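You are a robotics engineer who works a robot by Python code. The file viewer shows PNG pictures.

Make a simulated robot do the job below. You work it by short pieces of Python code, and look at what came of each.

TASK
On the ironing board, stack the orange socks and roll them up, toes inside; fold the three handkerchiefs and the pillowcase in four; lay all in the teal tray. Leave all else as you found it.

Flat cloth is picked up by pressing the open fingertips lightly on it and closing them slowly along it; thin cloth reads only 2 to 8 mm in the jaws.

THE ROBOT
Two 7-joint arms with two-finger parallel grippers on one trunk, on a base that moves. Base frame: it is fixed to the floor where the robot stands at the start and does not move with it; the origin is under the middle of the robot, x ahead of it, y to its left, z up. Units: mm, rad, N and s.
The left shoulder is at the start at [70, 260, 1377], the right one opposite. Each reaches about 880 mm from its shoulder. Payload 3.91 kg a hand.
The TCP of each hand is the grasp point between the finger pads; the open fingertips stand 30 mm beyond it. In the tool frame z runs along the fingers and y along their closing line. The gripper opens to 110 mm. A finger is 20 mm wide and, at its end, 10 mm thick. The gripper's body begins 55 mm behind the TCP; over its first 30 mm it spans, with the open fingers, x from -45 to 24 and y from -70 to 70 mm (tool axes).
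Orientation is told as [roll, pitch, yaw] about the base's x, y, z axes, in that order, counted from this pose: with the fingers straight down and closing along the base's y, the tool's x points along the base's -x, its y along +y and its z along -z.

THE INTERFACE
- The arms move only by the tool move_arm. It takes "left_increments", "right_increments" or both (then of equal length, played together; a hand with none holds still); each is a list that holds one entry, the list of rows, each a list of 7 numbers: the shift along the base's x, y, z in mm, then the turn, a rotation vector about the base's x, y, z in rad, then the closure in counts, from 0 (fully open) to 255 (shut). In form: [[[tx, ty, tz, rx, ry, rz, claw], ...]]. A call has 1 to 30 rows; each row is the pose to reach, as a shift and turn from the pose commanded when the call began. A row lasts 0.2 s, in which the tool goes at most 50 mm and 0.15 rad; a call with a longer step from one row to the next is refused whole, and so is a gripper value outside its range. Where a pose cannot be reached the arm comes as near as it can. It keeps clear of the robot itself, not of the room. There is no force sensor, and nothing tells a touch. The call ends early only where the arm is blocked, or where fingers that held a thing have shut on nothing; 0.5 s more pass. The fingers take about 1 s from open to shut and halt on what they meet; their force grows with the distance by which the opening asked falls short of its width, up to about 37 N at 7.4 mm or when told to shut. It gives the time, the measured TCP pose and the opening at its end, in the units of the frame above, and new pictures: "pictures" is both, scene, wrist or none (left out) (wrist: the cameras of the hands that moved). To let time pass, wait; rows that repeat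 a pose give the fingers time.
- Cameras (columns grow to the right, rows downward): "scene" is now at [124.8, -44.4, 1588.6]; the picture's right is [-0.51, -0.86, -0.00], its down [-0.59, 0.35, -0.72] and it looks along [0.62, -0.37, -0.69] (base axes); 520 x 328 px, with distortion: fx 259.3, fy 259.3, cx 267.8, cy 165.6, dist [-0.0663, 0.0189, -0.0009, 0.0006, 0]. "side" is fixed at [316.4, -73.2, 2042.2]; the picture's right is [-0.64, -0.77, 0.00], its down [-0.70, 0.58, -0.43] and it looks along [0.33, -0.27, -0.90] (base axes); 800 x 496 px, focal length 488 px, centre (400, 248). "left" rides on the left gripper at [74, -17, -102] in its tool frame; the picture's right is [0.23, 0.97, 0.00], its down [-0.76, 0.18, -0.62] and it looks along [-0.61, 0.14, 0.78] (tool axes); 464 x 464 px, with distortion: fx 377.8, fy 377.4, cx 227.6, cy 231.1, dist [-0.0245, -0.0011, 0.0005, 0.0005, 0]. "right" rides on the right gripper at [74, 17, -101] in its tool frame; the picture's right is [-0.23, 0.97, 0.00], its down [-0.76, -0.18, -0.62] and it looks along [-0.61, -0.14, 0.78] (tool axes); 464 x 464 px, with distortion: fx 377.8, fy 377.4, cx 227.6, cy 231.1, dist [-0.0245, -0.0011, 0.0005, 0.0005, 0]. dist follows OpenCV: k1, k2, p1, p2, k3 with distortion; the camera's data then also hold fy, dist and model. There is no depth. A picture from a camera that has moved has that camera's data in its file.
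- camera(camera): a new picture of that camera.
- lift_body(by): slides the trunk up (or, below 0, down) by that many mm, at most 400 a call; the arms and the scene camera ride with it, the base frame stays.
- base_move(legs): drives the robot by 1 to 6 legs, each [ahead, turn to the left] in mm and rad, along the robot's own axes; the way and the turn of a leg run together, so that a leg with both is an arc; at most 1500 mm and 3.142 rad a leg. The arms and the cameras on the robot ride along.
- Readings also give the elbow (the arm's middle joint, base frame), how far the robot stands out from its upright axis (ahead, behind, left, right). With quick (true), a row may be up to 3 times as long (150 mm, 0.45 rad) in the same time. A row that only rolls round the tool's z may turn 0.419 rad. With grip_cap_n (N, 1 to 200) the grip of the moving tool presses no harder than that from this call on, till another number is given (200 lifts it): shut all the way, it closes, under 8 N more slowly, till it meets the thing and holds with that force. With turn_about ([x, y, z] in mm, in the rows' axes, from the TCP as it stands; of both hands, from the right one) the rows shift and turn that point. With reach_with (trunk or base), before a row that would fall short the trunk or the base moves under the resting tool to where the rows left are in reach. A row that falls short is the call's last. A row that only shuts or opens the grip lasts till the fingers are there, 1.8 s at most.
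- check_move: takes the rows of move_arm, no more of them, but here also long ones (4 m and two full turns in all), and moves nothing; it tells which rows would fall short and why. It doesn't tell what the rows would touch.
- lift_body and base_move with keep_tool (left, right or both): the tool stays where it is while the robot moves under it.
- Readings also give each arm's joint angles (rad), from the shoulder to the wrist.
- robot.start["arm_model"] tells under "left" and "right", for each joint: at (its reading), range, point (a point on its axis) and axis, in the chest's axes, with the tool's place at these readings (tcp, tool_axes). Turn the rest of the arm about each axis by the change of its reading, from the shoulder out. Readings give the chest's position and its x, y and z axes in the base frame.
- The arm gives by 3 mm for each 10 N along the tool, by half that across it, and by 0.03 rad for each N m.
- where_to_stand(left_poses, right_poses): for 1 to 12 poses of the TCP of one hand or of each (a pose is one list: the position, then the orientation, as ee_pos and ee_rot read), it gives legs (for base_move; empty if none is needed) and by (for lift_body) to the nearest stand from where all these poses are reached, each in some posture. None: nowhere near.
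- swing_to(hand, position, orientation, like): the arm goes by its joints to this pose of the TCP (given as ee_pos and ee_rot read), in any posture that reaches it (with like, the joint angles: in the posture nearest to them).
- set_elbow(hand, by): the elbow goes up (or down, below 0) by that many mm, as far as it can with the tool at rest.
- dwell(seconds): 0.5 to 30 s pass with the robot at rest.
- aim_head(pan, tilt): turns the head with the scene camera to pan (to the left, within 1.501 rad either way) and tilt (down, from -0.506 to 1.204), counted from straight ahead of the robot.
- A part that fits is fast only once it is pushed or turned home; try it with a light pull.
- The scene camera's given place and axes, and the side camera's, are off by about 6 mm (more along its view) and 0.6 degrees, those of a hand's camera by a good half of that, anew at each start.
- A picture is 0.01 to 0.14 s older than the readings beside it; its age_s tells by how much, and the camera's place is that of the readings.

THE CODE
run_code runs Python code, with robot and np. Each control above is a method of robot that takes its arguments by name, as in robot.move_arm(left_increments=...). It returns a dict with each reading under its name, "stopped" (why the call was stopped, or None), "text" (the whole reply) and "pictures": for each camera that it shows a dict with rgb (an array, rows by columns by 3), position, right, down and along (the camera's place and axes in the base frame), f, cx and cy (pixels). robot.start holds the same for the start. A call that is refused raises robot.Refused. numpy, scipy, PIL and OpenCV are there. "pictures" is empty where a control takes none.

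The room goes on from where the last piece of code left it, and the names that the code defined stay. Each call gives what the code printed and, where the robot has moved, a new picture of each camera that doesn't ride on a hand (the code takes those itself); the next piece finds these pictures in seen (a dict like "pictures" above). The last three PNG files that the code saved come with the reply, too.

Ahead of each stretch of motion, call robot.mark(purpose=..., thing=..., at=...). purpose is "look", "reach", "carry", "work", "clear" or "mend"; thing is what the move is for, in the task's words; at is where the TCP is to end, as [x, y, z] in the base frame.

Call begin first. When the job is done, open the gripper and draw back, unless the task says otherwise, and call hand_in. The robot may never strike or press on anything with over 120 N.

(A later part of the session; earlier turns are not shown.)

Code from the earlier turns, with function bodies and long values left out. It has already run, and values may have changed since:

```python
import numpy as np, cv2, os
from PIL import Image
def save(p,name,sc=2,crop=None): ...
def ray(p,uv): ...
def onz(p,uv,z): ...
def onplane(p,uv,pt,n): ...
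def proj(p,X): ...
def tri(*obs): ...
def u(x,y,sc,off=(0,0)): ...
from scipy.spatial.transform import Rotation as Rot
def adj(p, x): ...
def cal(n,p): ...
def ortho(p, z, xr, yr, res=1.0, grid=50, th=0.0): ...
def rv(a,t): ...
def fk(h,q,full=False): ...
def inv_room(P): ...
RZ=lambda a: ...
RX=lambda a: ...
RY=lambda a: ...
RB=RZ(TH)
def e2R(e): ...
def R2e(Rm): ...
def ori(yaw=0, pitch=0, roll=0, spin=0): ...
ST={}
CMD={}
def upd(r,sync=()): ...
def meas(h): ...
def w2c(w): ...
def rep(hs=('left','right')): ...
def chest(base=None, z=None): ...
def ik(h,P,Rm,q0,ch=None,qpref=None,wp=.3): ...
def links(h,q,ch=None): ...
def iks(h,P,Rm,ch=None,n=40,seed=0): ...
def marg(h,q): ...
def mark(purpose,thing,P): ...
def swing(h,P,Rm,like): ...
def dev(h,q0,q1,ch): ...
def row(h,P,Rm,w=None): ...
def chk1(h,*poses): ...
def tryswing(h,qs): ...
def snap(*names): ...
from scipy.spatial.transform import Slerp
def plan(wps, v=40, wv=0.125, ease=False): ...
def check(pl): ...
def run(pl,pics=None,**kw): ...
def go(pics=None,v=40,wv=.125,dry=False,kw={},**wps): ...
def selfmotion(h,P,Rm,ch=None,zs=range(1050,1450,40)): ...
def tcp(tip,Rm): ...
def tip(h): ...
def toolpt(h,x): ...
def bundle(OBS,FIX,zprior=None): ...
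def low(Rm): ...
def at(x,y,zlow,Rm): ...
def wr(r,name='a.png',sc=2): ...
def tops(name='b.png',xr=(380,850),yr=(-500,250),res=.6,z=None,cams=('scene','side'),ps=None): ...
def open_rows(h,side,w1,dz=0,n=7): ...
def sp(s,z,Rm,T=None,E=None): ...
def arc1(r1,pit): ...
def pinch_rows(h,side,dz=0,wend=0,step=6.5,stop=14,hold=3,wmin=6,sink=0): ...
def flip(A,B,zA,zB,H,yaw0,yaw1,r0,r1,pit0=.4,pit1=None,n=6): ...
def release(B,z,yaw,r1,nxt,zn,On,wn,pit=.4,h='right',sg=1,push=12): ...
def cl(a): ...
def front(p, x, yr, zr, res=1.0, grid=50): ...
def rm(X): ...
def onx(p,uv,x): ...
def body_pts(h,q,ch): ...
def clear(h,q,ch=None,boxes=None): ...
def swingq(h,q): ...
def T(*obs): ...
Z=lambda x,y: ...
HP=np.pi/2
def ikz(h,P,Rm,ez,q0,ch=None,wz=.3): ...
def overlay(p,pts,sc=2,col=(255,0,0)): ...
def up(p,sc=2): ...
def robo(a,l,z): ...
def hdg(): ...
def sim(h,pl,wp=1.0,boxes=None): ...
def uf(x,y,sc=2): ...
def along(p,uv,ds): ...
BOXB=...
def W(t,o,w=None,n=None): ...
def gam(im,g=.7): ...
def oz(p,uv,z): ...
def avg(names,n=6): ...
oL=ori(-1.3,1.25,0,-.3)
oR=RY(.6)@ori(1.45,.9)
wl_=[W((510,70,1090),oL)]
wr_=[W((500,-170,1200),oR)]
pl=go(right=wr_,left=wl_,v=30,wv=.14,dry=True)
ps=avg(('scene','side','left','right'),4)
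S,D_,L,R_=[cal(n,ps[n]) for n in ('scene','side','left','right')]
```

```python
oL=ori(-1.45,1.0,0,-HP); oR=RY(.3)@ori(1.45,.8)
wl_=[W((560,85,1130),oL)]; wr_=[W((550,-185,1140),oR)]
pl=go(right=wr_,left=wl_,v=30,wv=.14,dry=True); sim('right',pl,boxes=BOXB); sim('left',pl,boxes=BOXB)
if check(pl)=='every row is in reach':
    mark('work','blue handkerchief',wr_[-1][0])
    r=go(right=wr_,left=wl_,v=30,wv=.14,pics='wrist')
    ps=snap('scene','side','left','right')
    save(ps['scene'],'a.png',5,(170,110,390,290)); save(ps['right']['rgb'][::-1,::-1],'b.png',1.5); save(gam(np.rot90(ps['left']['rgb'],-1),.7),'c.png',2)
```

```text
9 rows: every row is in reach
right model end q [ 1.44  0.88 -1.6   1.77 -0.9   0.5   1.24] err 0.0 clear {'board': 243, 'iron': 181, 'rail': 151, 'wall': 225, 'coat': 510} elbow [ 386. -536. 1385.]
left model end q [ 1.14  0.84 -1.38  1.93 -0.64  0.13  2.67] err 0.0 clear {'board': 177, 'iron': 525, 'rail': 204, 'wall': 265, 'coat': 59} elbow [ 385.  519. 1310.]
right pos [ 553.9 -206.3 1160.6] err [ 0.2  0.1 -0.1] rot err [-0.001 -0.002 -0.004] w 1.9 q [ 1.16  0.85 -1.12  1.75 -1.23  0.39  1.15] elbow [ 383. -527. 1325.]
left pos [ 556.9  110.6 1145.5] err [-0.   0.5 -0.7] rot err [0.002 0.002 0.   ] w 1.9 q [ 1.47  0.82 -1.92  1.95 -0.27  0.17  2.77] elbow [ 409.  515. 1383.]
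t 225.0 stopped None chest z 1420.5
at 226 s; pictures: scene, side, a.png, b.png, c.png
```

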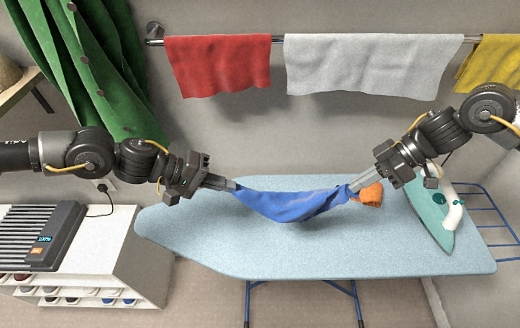

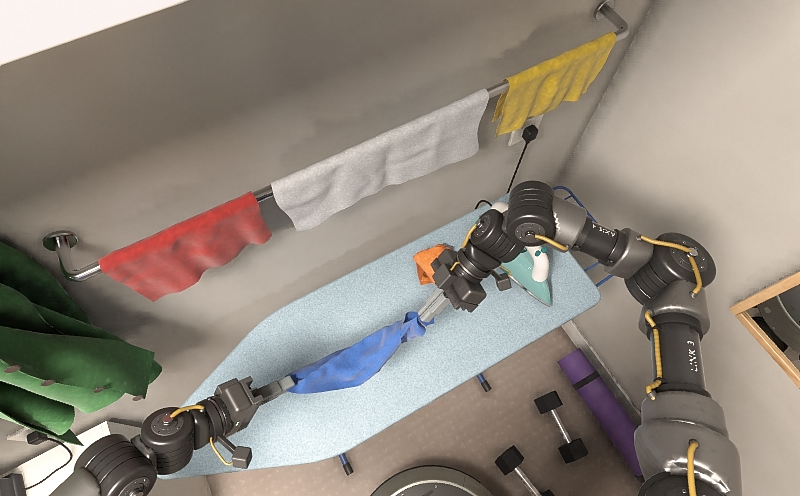

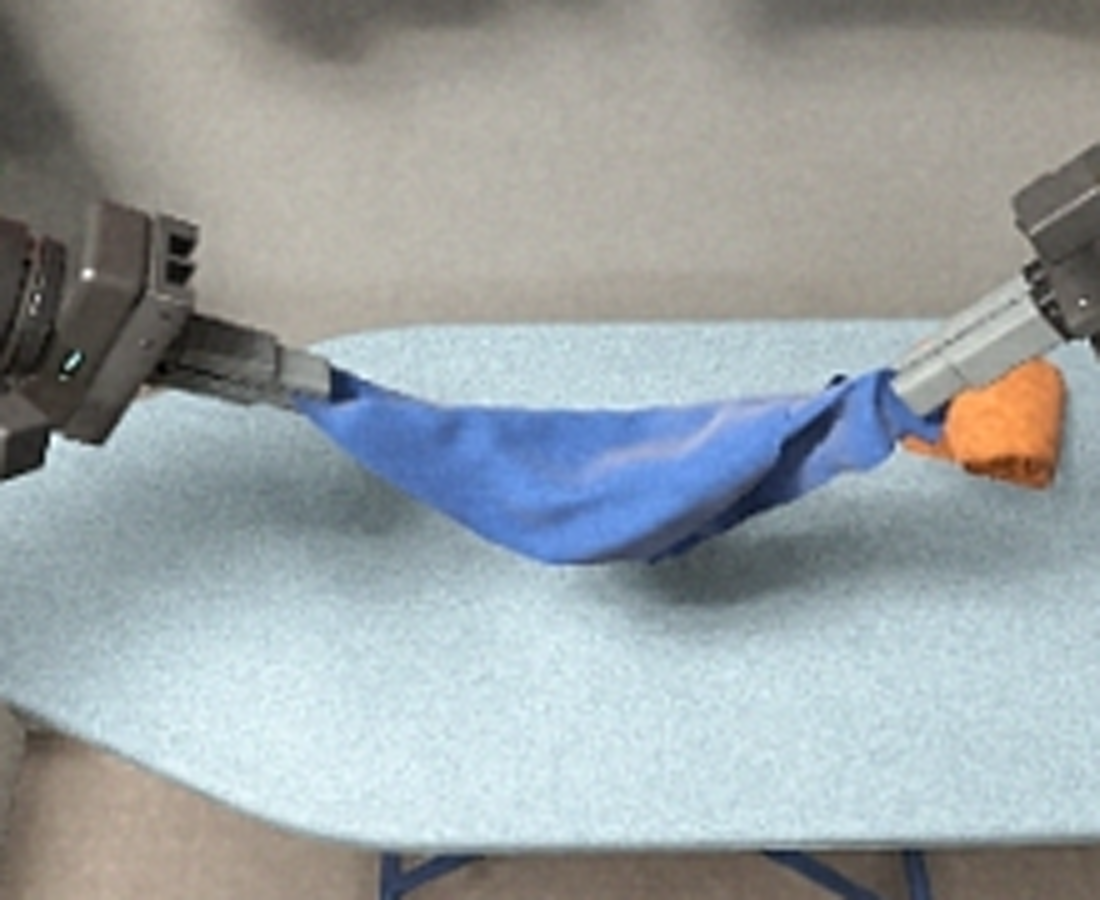

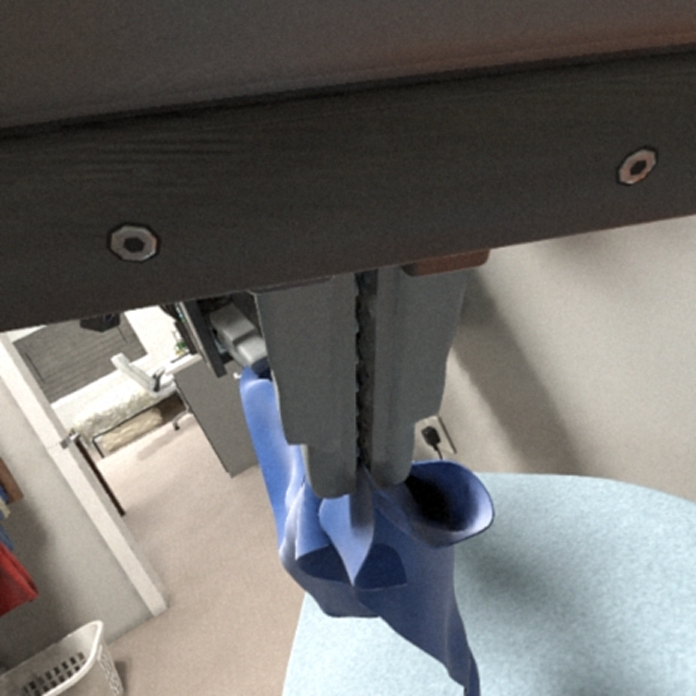

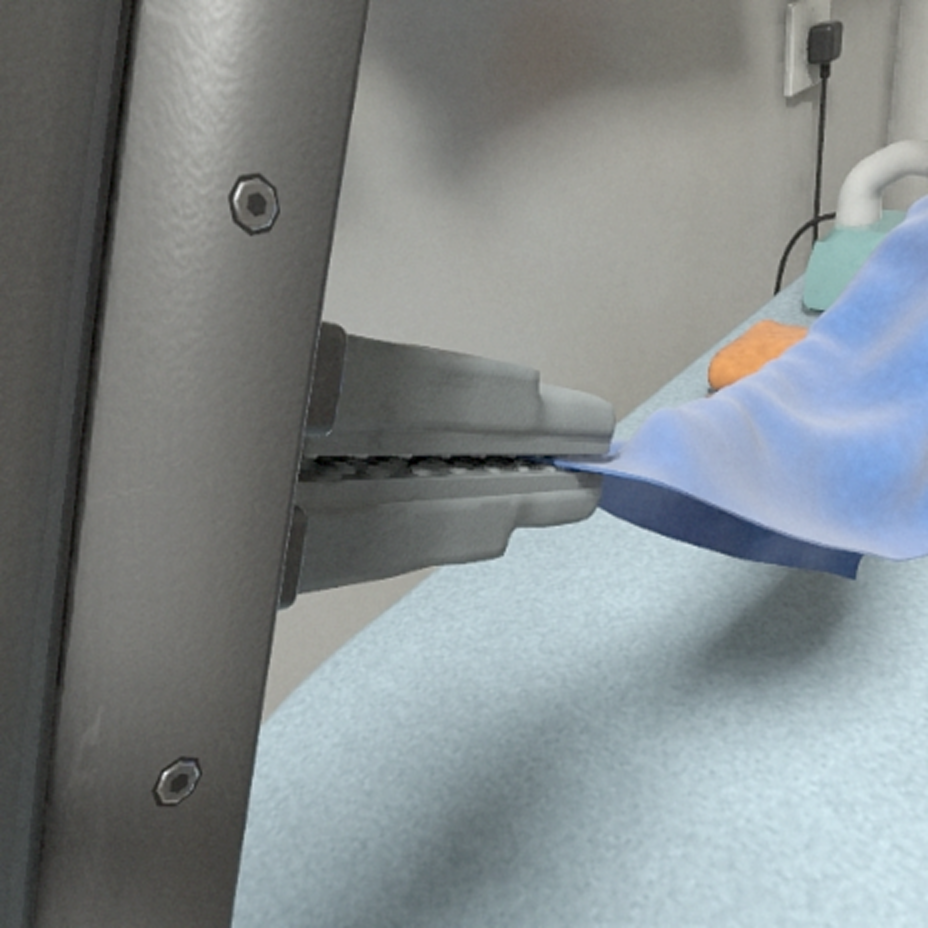

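```python
def ur(x,y,sc,k):
    a,b=u(x,y,sc)
    return (b,463-a) if k==-1 else (463-b,a)
S,D_,L,R_=[cal(n,ps[n]) for n in ('scene','side','left','right')]
print(T((S,u(655,563,5,(170,110))),(L,ur(857,577,2,-1))))
print(T((S,u(545,563,5,(170,110))),(L,ur(900,557,2,-1))))
o_,v_=ray(L,ur(857,577,2,-1)); tl=tip('left')
for d in (250,300,330,360): 
    X=RB.T@(o_+v_/np.linalg.norm(v_)*d); print(X.round(),np.linalg.norm(X-tl).round(),proj(S,[RB@X]).round(1),proj(R_,[RB@X]).round(1))
```

```text
(array([559.4, -83.4, 962.2]), [0.2, 0.2])
(array([ 522.9,  -19.4, 1036.9]), [4.3, 4.3])
[ 531.    0. 1044.] 124.0 [[271.1 216.2]] [[256.3 108. ]]
[ 543.  -34. 1010.] 170.0 [[284.2 218.8]] [[216.   65.9]]
[550. -55. 990.] 198.0 [[291.4 220.2]] [[188.7  37.5]]
[557. -76. 970.] 227.0 [[298.3 221.6]] [[158.7   6.3]]
at 226 s; pictures: none, as the robot has not moved
```

```python
oL=ori(-1.4,1.05,0,-HP); oR=ori(1.45,.8)
wl_=[W((600,85,1060),oL),W((540,85,1012),oL),W((455,85,980),oL),W((395,85,950),oL)]
wr_=[W((595,-187,1065),oR),W((538,-187,1015),oR),W((455,-187,982),oR),W((395,-187,952),oR)]
pl=go(right=wr_,left=wl_,v=30,dry=True); sim('right',pl,boxes=BOXB); sim('left',pl,boxes=BOXB)
if check(pl)=='every row is in reach':
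    mark('work','blue handkerchief',wr_[-1][0])
    r=go(right=wr_,left=wl_,v=30,pics='wrist')
    ps=snap('scene','side','left','right')
    save(ps['scene'],'a.png',5,(170,160,390,328)); save(gam(ps['right']['rgb'][::-1,::-1]),'b.png',1.5); save(gam(np.rot90(ps['left']['rgb'],-1),.7),'c.png',1.5)
```

```text
13 rows: every row is in reach
right model end q [ 0.63  1.06 -1.39  2.06 -0.52 -0.09  0.66] err 0.0 clear {'board': 64, 'iron': 105, 'rail': 147, 'wall': 202, 'coat': 512} elbow [ 252. -578. 1253.]
left model end q [ 0.42  0.88 -1.29  1.99 -0.33 -0.06  2.14] err 0.0 clear {'board': 49, 'iron': 529, 'rail': 201, 'wall': 229, 'coat': 34} elbow [ 247.  531. 1182.]
right pos [ 392.5 -209.1  973.6] err [ 0.1 -0.7  0.7] rot err [ 0.001 -0.    -0.006] w 1.9 q [ 0.51  1.06 -1.24  2.07 -0.58 -0.1   0.65] elbow [ 242. -578. 1242.]
left pos [390.7 111.5 964.3] err [ 0.2  0.8 -0.6] rot err [-0.001 -0.002 -0.001] w 1.9 q [ 0.91  0.85 -2.06  2.    0.15 -0.05  2.26] elbow [ 337.  524. 1241.]
t 229.0 stopped None chest z 1419.4
at 229 s; pictures: scene, side, a.png, b.png, c.png
```

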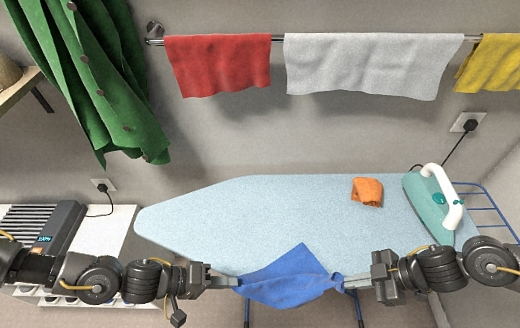

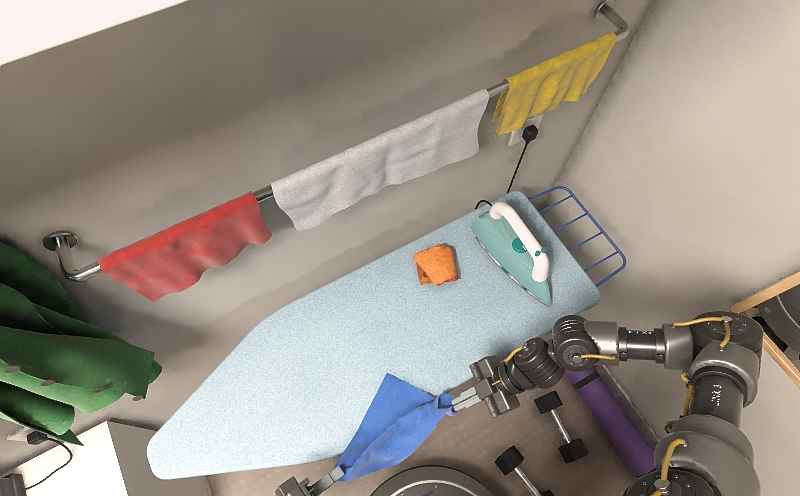

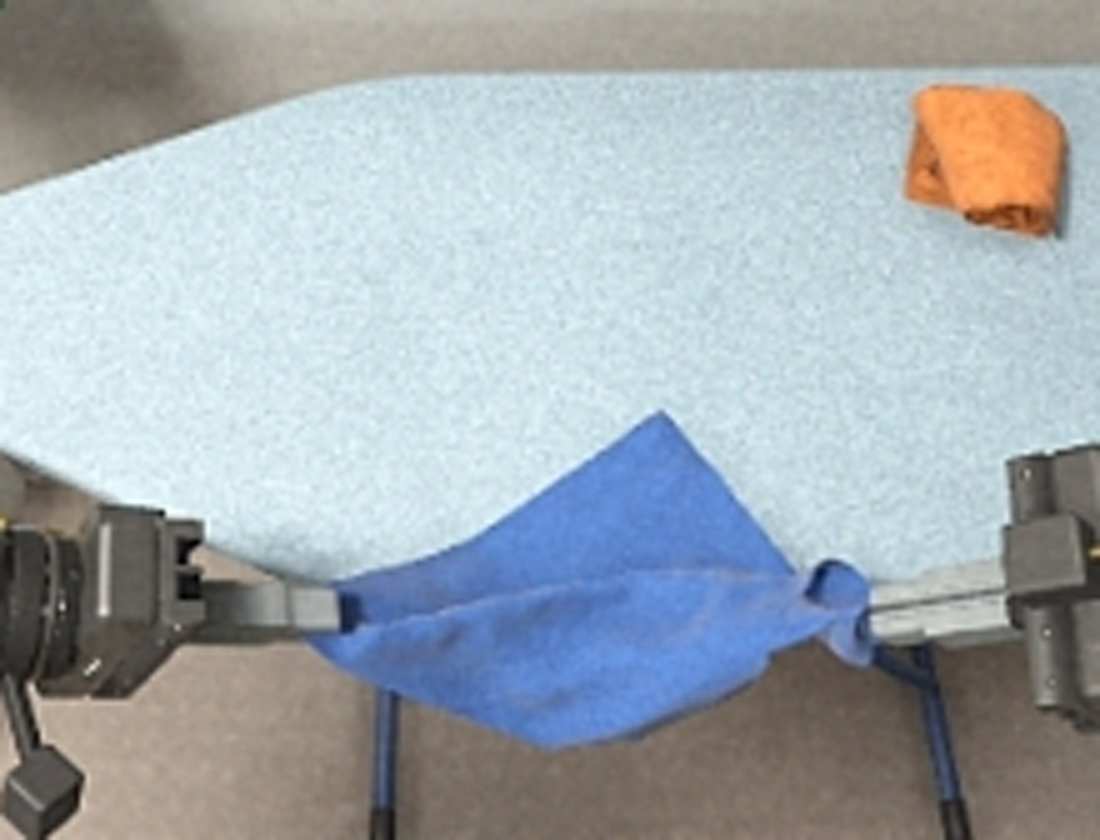

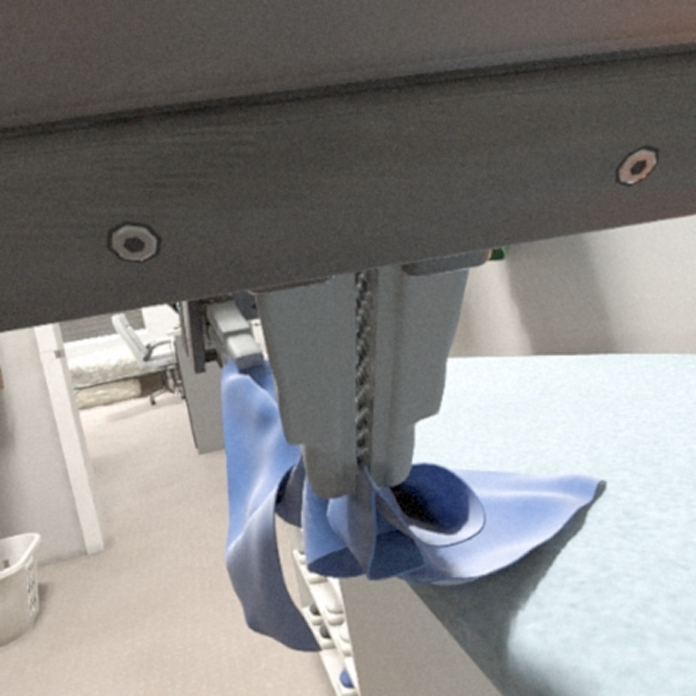

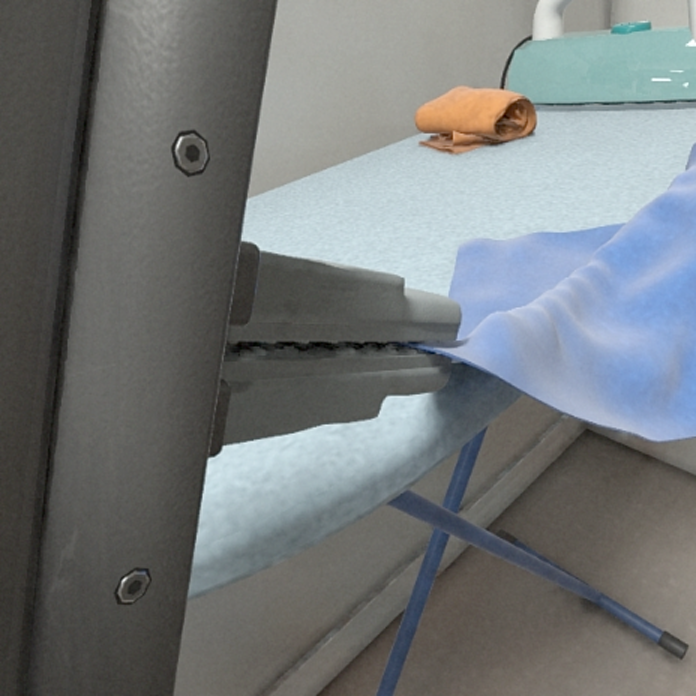

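```python
oL=ori(-1.0,1.1,0,-HP)
wl_=[W((400,88,945),ori(-1.25,1.07,0,-HP)),W((412,92,930),oL)]
wr_=[W((470,-172,935),ori(1.55,.7)),W((560,-130,897),ori(1.8,.6))]
print(np.linalg.norm(np.array([412,92,930])-[560,-130,897]))
pl=go(right=wr_,left=wl_,v=25,dry=True); sim('right',pl,boxes=BOXB); sim('left',pl,boxes=BOXB)
if check(pl)=='every row is in reach':
    mark('work','blue handkerchief',wr_[-1][0])
    r=go(right=wr_,left=wl_,v=25,pics='wrist')
    ps=snap('scene','side','left','right')
    tops('a.png',(350,700),(-250,150),.5,881,ps=ps); save(gam(ps['right']['rgb'][::-1,::-1]),'b.png',1.5); save(gam(np.rot90(ps['left']['rgb'],-1),.7),'c.png',1.5)
```

```text
268.8438208328397
9 rows: every row is in reach
right model end q [ 1.03  0.5  -1.54  1.25 -0.94  0.18  0.41] err 0.0 clear {'board': 10, 'iron': 104, 'rail': 228, 'wall': 220, 'coat': 470} elbow [ 422. -418. 1241.]
left model end q [ 0.3   0.85 -1.46  2.    0.24 -0.24  2.09] err 0.0 clear {'board': 27, 'iron': 537, 'rail': 453, 'wall': 435, 'coat': 234} elbow [ 216.  523. 1160.]
right pos [ 563.3 -146.7  922. ] err [-0.6 -0.2  0.2] rot err [-0.002 -0.004 -0.005] w 1.9 q [ 0.97  0.51 -1.42  1.26 -1.02  0.11  0.37] elbow [ 417. -420. 1228.]
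left pos [397.4 114.8 943.6] err [-0.1  0.3 -0. ] rot err [ 0.003 -0.001 -0.004] w 1.9 q [ 0.63  0.82 -1.97  1.99  0.54 -0.26  2.18] elbow [ 286.  516. 1187.]
t 231.7 stopped None chest z 1419.9
at 232 s; pictures: scene, side, a.png, b.png, c.png
```

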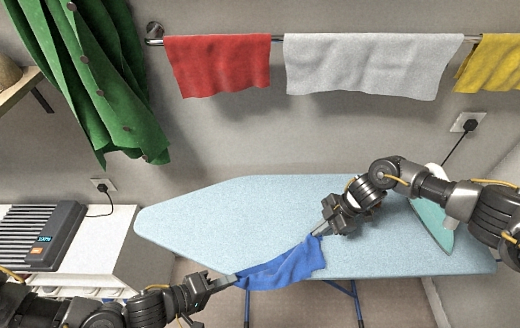

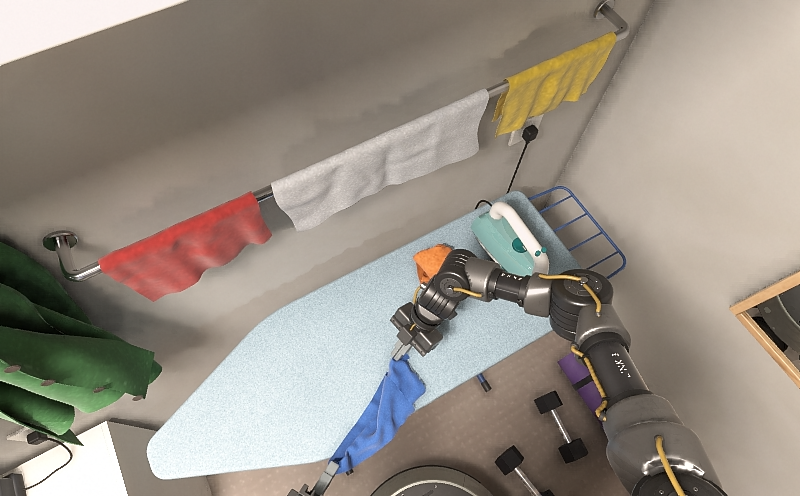

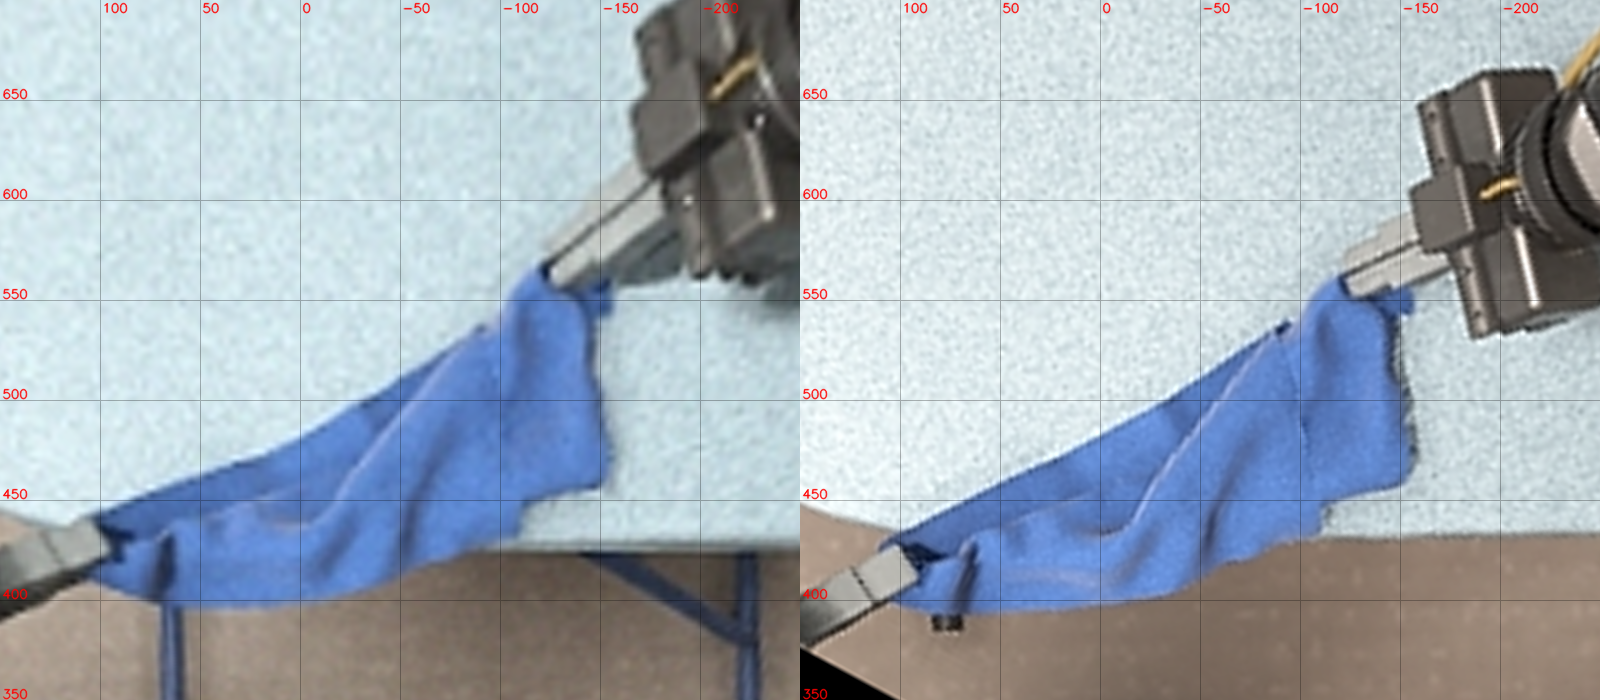

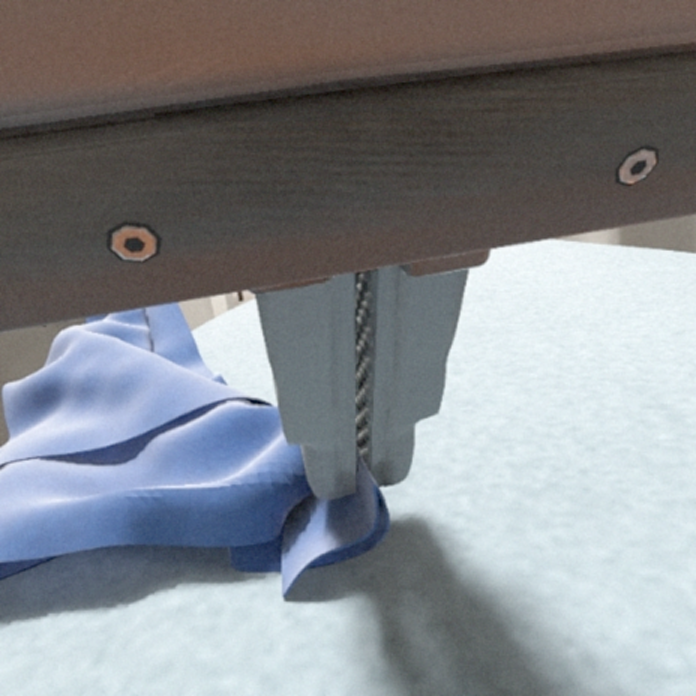

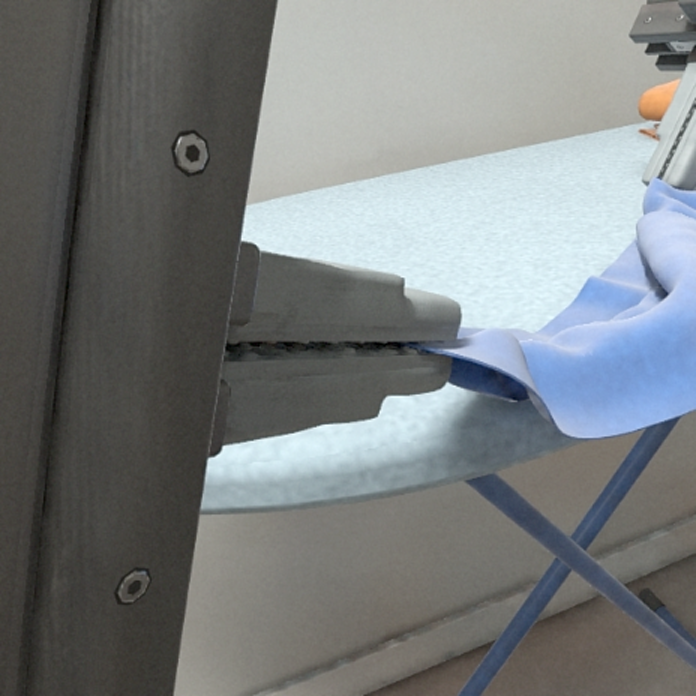

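```python
P,o=CMD['right']
oG=ori(.35,1.5,0,-HP)
wr_=[(P+[0,0,3],o,22,2),(P+[-5,-30,45],o,34),W((440,-150,950),Slerp([0,1],Rot.from_matrix([o,oG]))(.6).as_matrix(),40),W((385,-85,885),oG,40)]
oL=ori(-.9,1.15,0,-HP)
wl_=[(None,None,None),(None,None,None),W((392,100,935),oL),W((392,100,935),oL)]
pl=go(right=wr_,left=wl_,dry=True); qs=sim('right',pl,boxes=BOXB); sim('left',pl,boxes=BOXB)
for q in qs[::2]: print(q.round(2),links('right',q)[1:4].round().tolist())
print(ST['robot stands out'] if 'robot stands out' in ST else [k for k in ST])
```

```text
18 rows: every row is in reach
right model end q [-0.22  0.35 -1.23  1.49  0.95  0.29 -1.24] err 0.0 clear {'board': 10, 'iron': 137, 'rail': 199, 'wall': 219, 'coat': 470} elbow [  57. -363. 1061.]
left model end q [ 0.09  0.84 -1.33  2.03  0.34 -0.21  1.97] err 0.0 clear {'board': 27, 'iron': 543, 'rail': 486, 'wall': 439, 'coat': 281} elbow [ 165.  521. 1147.]
[ 1.    0.5  -1.46  1.24 -0.99  0.15  0.37] [[418.0, -417.0, 1234.0], [592.0, -285.0, 1149.0], [588.0, -251.0, 1079.0]]
[ 1.05  0.56 -1.52  1.34 -0.98  0.18  0.44] [[419.0, -438.0, 1255.0], [589.0, -299.0, 1173.0], [587.0, -266.0, 1103.0]]
[ 1.05  0.68 -1.52  1.56 -0.88  0.05  0.49] [[397.0, -478.0, 1267.0], [554.0, -321.0, 1192.0], [555.0, -281.0, 1126.0]]
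[ 0.92  0.8  -1.49  1.84 -0.68 -0.28  0.43] [[352.0, -514.0, 1249.0], [481.0, -332.0, 1178.0], [482.0, -277.0, 1123.0]]
[ 0.7   0.89 -1.46  2.05 -0.35 -0.58  0.15] [[295.0, -537.0, 1222.0], [393.0, -338.0, 1146.0], [399.0, -269.0, 1110.0]]
[ 0.37  0.9  -1.42  2.16  0.23 -0.7  -0.45] [[222.0, -538.0, 1179.0], [289.0, -328.0, 1098.0], [322.0, -259.0, 1089.0]]
[ 0.09  0.8  -1.37  2.14  0.67 -0.54 -0.97] [[157.0, -511.0, 1136.0], [208.0, -296.0, 1060.0], [266.0, -244.0, 1059.0]]
[-0.07  0.65 -1.34  1.98  0.85 -0.25 -1.2 ] [[109.0, -467.0, 1101.0], [156.0, -254.0, 1015.0], [223.0, -217.0, 1006.0]]
[-0.18  0.47 -1.28  1.68  0.93  0.1  -1.25] [[72.0, -404.0, 1073.0], [120.0, -206.0, 957.0], [191.0, -180.0, 937.0]]
['stopped', 'time_s', 'left_ee_pos', 'left_ee_rot', 'left_gripper_width', 'left_joint angles', 'left_elbow', 'right_ee_pos', 'right_ee_rot', 'right_gripper_width', 'right_joint angles', 'right_elbow', 'trunk travel left (down, up)', 'robot x, y, heading', 'stands out', 'chest position', 'chest axes', 'head pan, tilt', "left joints allow a turn about the tool's z of", "right joints allow a turn about the tool's z of"]
at 232 s; pictures: scene, side
```

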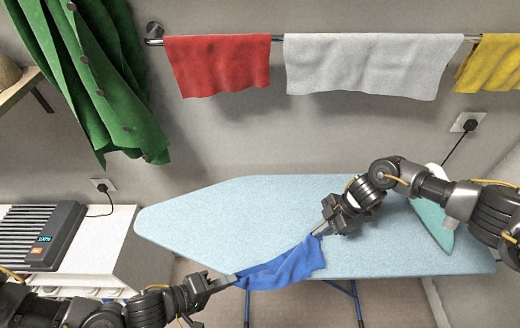

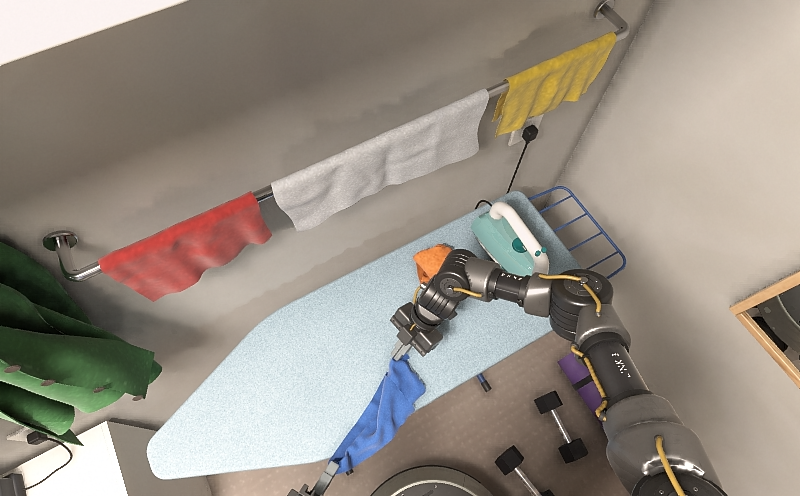

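```python
P,o=CMD['right']; P1=P+[-32,-12,-2]
oG=ori(.35,1.5,0,-HP)
wr_=[(P1,o,None,2),(P1+[0,0,3],o,24,2),(P1+[-8,-30,45],o,34),W((430,-150,950),Slerp([0,1],Rot.from_matrix([o,oG]))(.6).as_matrix(),40),W((380,-100,885),oG,40)]
oL=ori(-.9,1.15,0,-HP)
wl_=[W((388,100,935),oL)]
mark('reach','blue handkerchief',wr_[-1][0])
r=go(right=wr_,left=wl_,pics='wrist')
ps=snap('scene','side','left','right')
tops('a.png',(350,700),(-250,150),.5,881,ps=ps); save(gam(np.rot90(ps['right']['rgb'],-1)),'b.png',2)
```

```text
right pos [ 351.4 -110.8  887.2] err [-0.5 -0.5  0.1] rot err [-0.     0.001  0.003] w 40.0 q [-0.2   0.4  -1.3   1.5   1.03  0.28 -1.19] elbow [  68. -379. 1064.]
left pos [371.  121.8 946.8] err [ 0.   0.4 -0.5] rot err [ 0.004 -0.002 -0.003] w 1.9 q [ 0.5   0.82 -1.98  2.03  0.74 -0.25  2.06] elbow [ 255.  516. 1168.]
t 236.6 stopped None chest z 1419.6
at 237 s; pictures: scene, side, a.png, b.png
```

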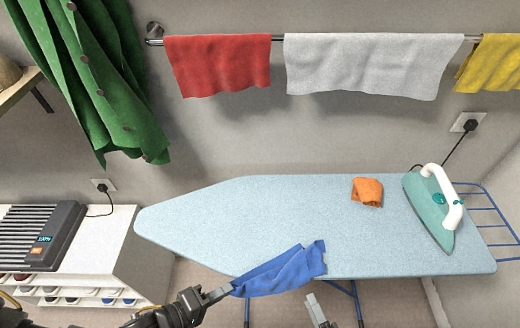

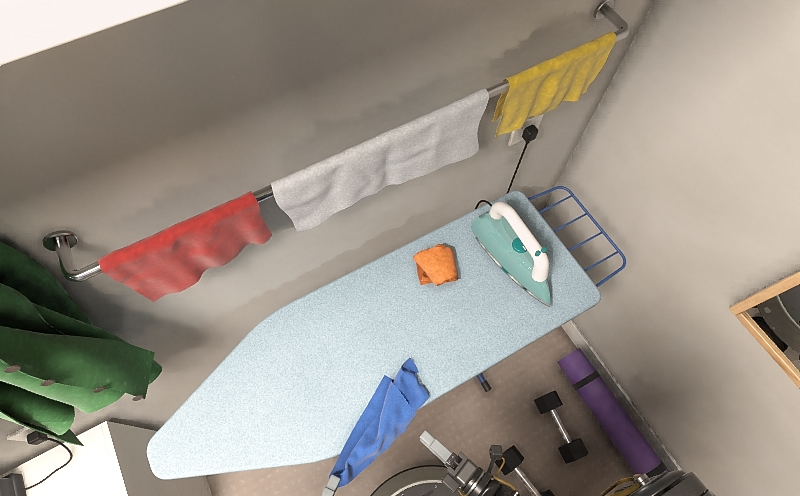

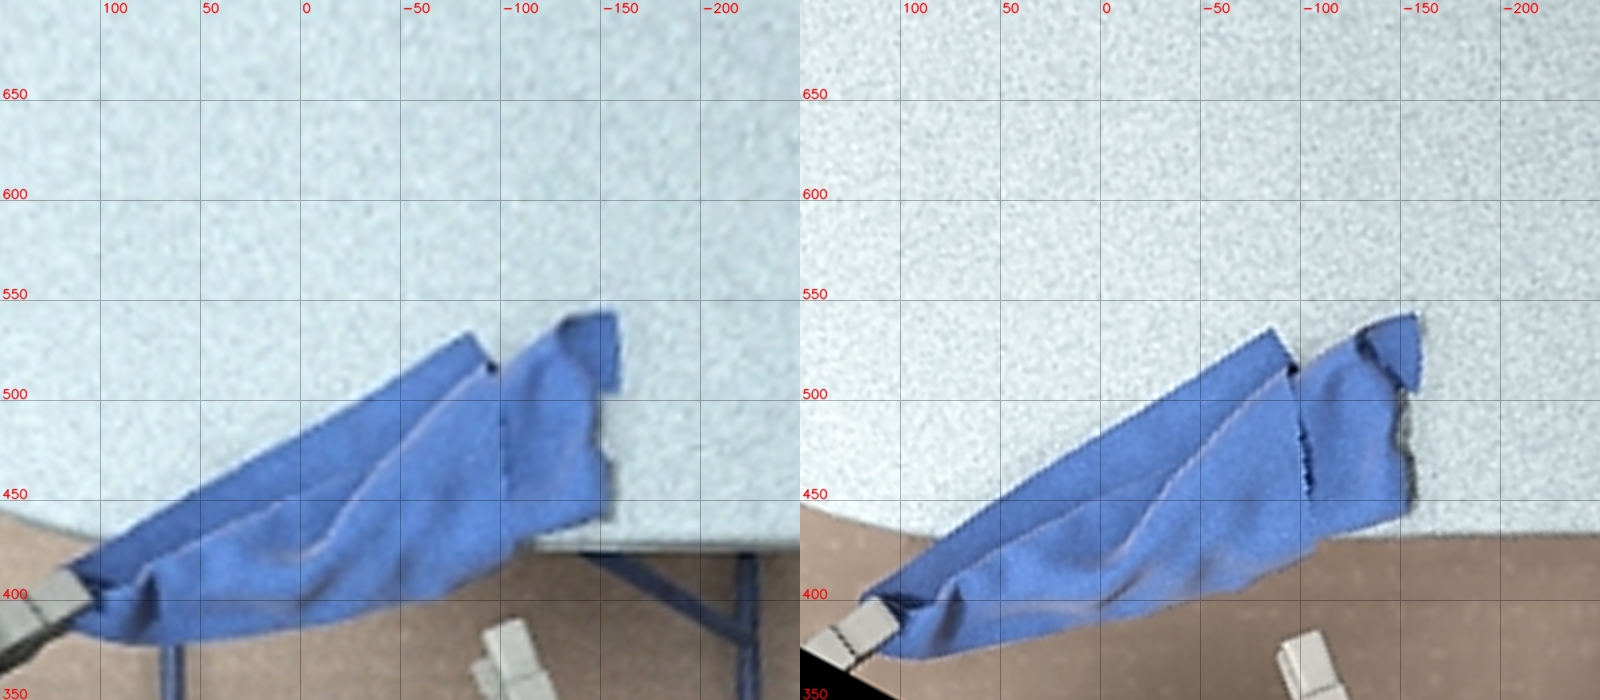

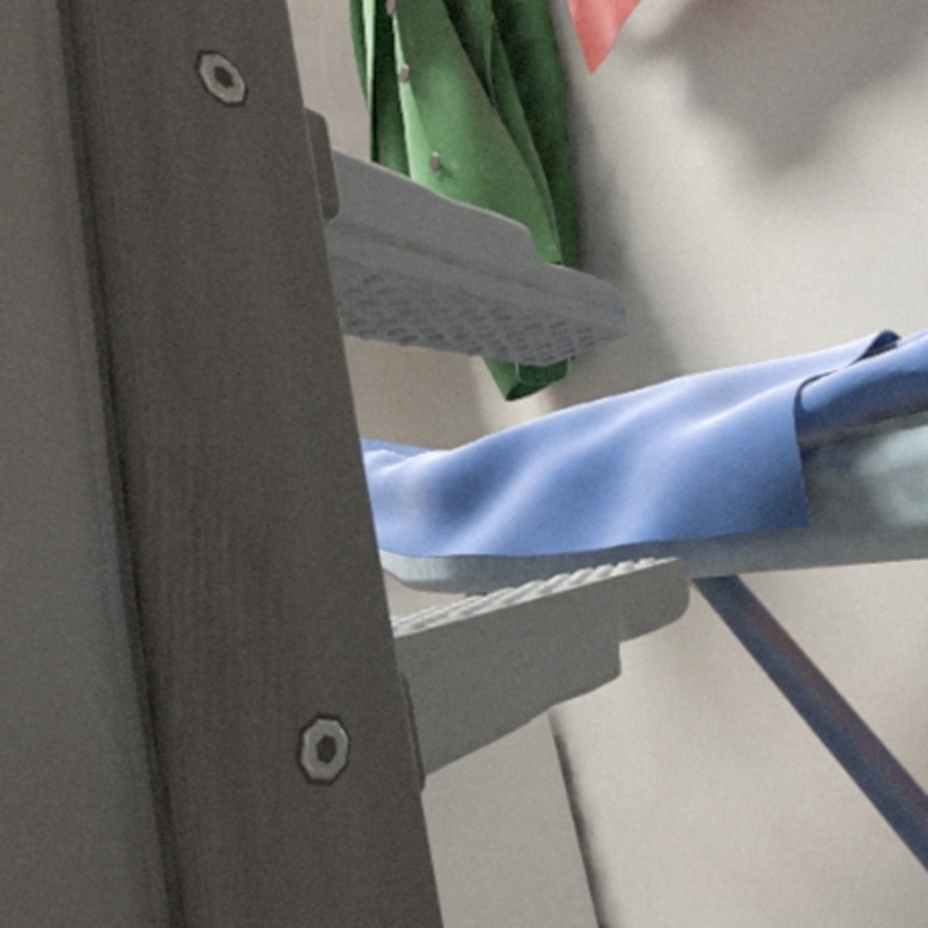

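```python
ps=avg(('scene','side','right'),4)
S,D_,R_=[cal(n,ps[n]) for n in ('scene','side','right')]
def onx(p,uv,x):
    o,v=ray(p,uv); o=RB.T@o; v=RB.T@v; return o+v*(x-o[0])/v[0]
for x in (415,420,425,430): print(x,onx(R_,ur(808,527,2,-1),x).round(1),onx(R_,ur(800,385,2,-1),x).round(1),onx(R_,ur(900,562,2,-1),x+10).round(1))
for x in (395,400,405,410): print(x,onx(R_,ur(600,547,2,-1),x).round(1))
save(gam(ps['side']['rgb'],.8),'a.png',10,(370,385,450,450))
im=overlay(D_,[onx(R_,ur(808,527,2,-1),x) for x in (410,420,430)],10); Image.fromarray(im[3850:4500,3700:4500]).save('a.png')
im=overlay(S,[onx(R_,ur(808,527,2,-1),x) for x in (410,420,430)],12); Image.fromarray(im[12*255:12*305,12*270:12*340]).save('b.png')
```

```text
415 [ 415.  -110.9  862.3] [ 415.  -117.3  889.5] [ 425.  -121.3  852.2]
420 [ 420.  -107.4  861.6] [ 420.  -114.   889.8] [ 430.  -118.4  851.2]
425 [ 425.  -103.9  861. ] [ 425.  -110.7  890.2] [ 435.  -115.6  850.3]
430 [ 430.  -100.4  860.4] [ 430.  -107.5  890.6] [ 440.  -112.7  849.3]
395 [395.  -72.3 866.2]
400 [400.  -66.4 865.6]
405 [405.  -60.6 865. ]
410 [410.  -54.7 864.4]
at 237 s; pictures: a.png, b.png
```

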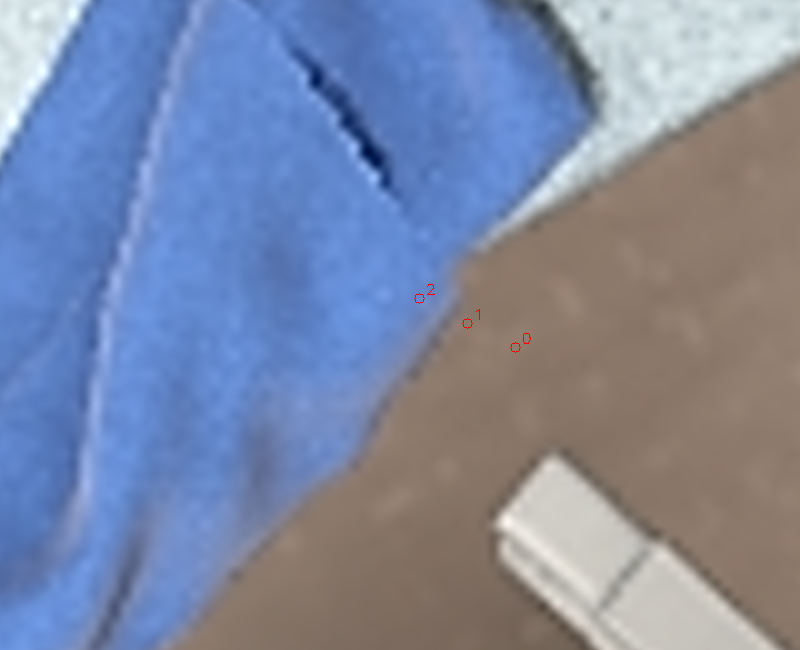

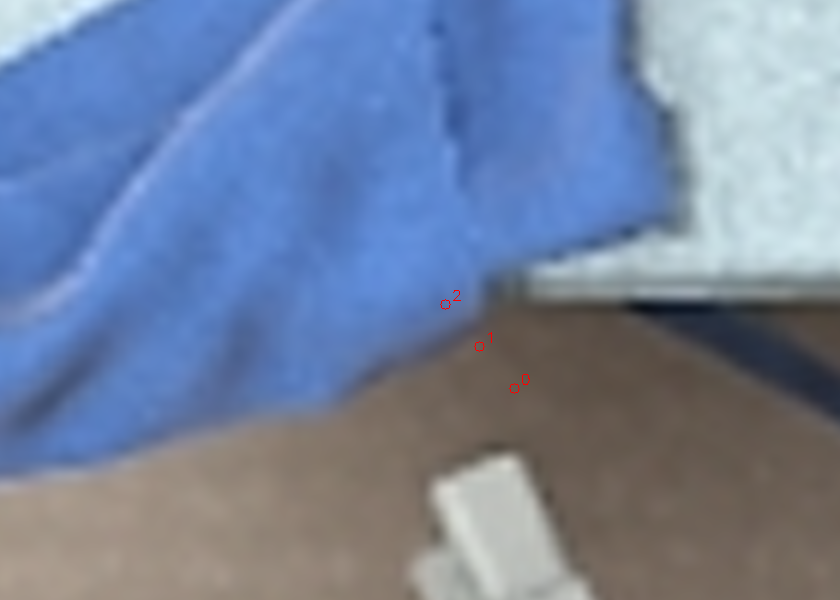

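```python
def PAD(p,o,w,n=None):
    # waypoint that puts the front edge of the LOWER pad at p
    d=o[:,1] if o[2,1]<0 else -o[:,1]
    return (tcp(np.array(p,float)-d*max(w,2)/2,o),o,w,n)
oG=ori(.25,1.6,0,-HP)
wr_=[PAD((398,-76,850),oG,56),PAD((421,-72,852),oG,56,2),PAD((417,-75,871),oG,50,2),PAD((420,-93,879),oG,42,2)]
pl=go(right=wr_,v=25,dry=True)
mark('reach','blue handkerchief',wr_[-1][0])
r=go(right=wr_,v=25,pics='wrist')
ps=snap('side')
save(gam(np.rot90(r['pictures']['right']['rgb'],-1)),'b.png',2); save(ps['side'],'a.png',8,(360,370,460,460))
```

```text
8 rows: every row is in reach
right pos [ 390.7 -100.7  899.4] err [ 0.3 -0.1  0.3] rot err [-0.001  0.005  0.   ] w 41.8 q [-0.17  0.29 -1.23  1.41  1.08  0.33 -1.18] elbow [  79. -340. 1052.]
t 238.6 stopped None chest z 1419.6
at 239 s; pictures: scene, side, b.png, a.png
```

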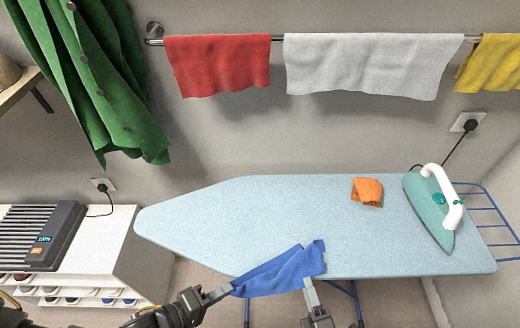

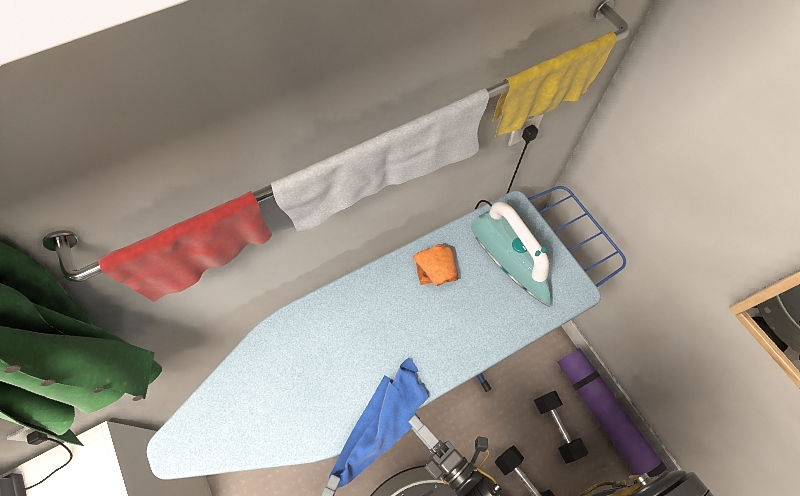

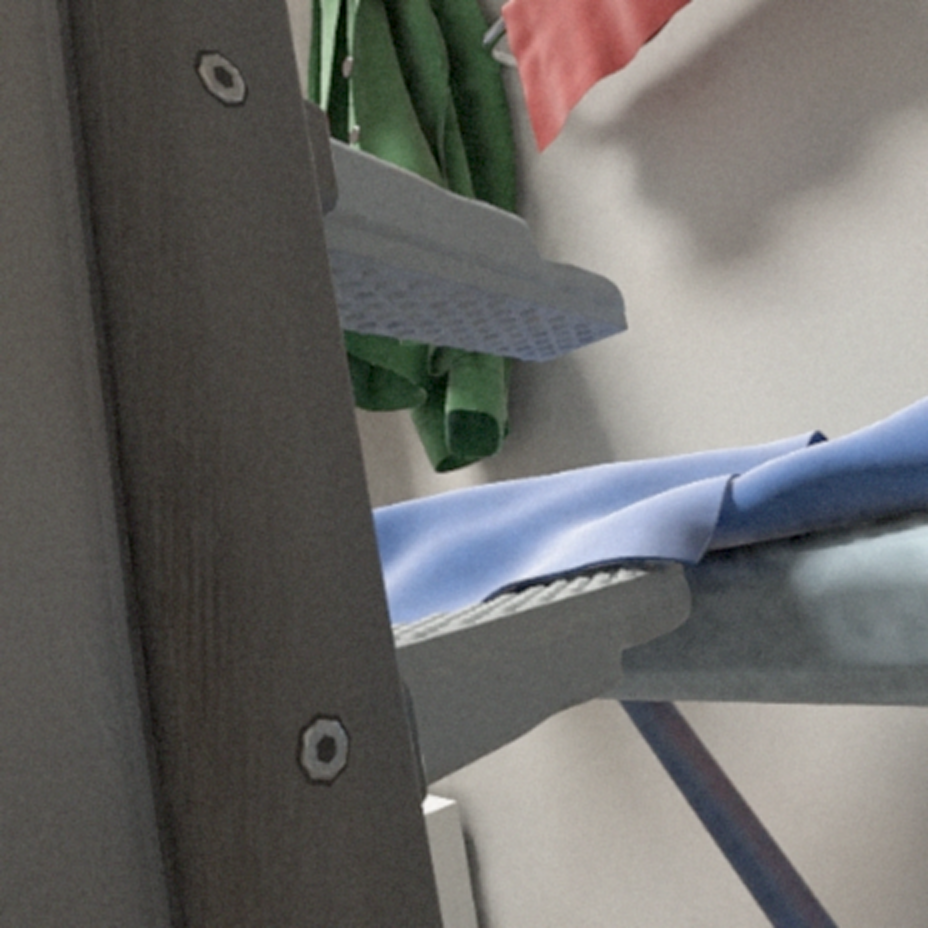

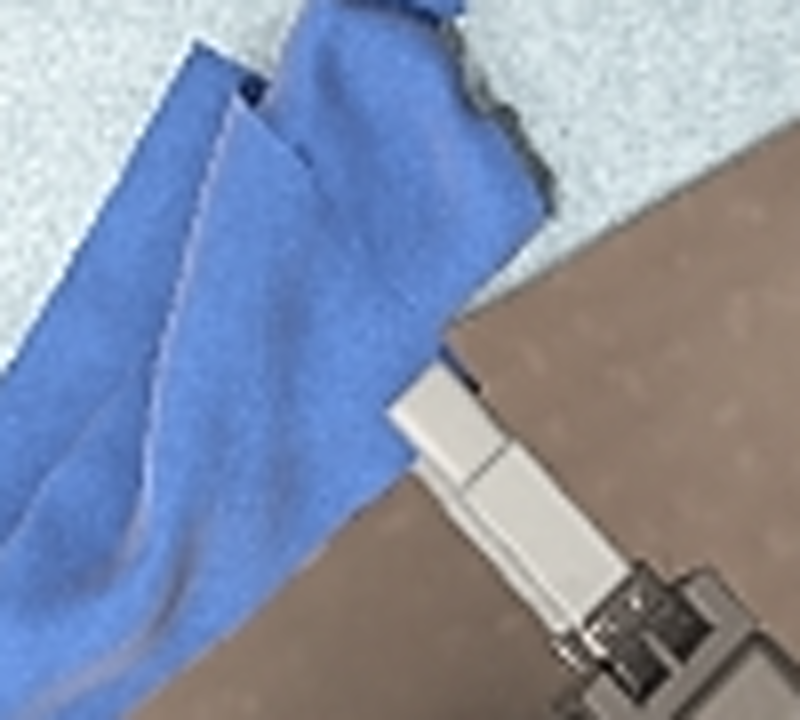

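```python
wr_=[PAD((421,-93,884),oG,22,2),PAD((422,-93,885),oG,6,2),PAD((422,-93,885),oG,0,2)]
mark('reach','blue handkerchief',wr_[-1][0])
r=go(right=wr_,pics='wrist')
save(gam(np.rot90(r['pictures']['right']['rgb'],-1)),'b.png',2)
print(tip('right'),tip('left'),np.linalg.norm(tip('right')-tip('left')))
```

```text
right pos [ 392.9 -100.1  885.8] err [0.  0.3 0.7] rot err [-0.003  0.004  0.   ] w 1.9 q [-0.16  0.26 -1.21  1.33  1.07  0.36 -1.14] elbow [  80. -330. 1050.]
t 240.4 stopped None chest z 1419.6
[421.9828 -92.7064 886.526 ] [387.8179 100.6597 934.4907] 202.13434546241757
at 240 s; pictures: scene, side, b.png
```

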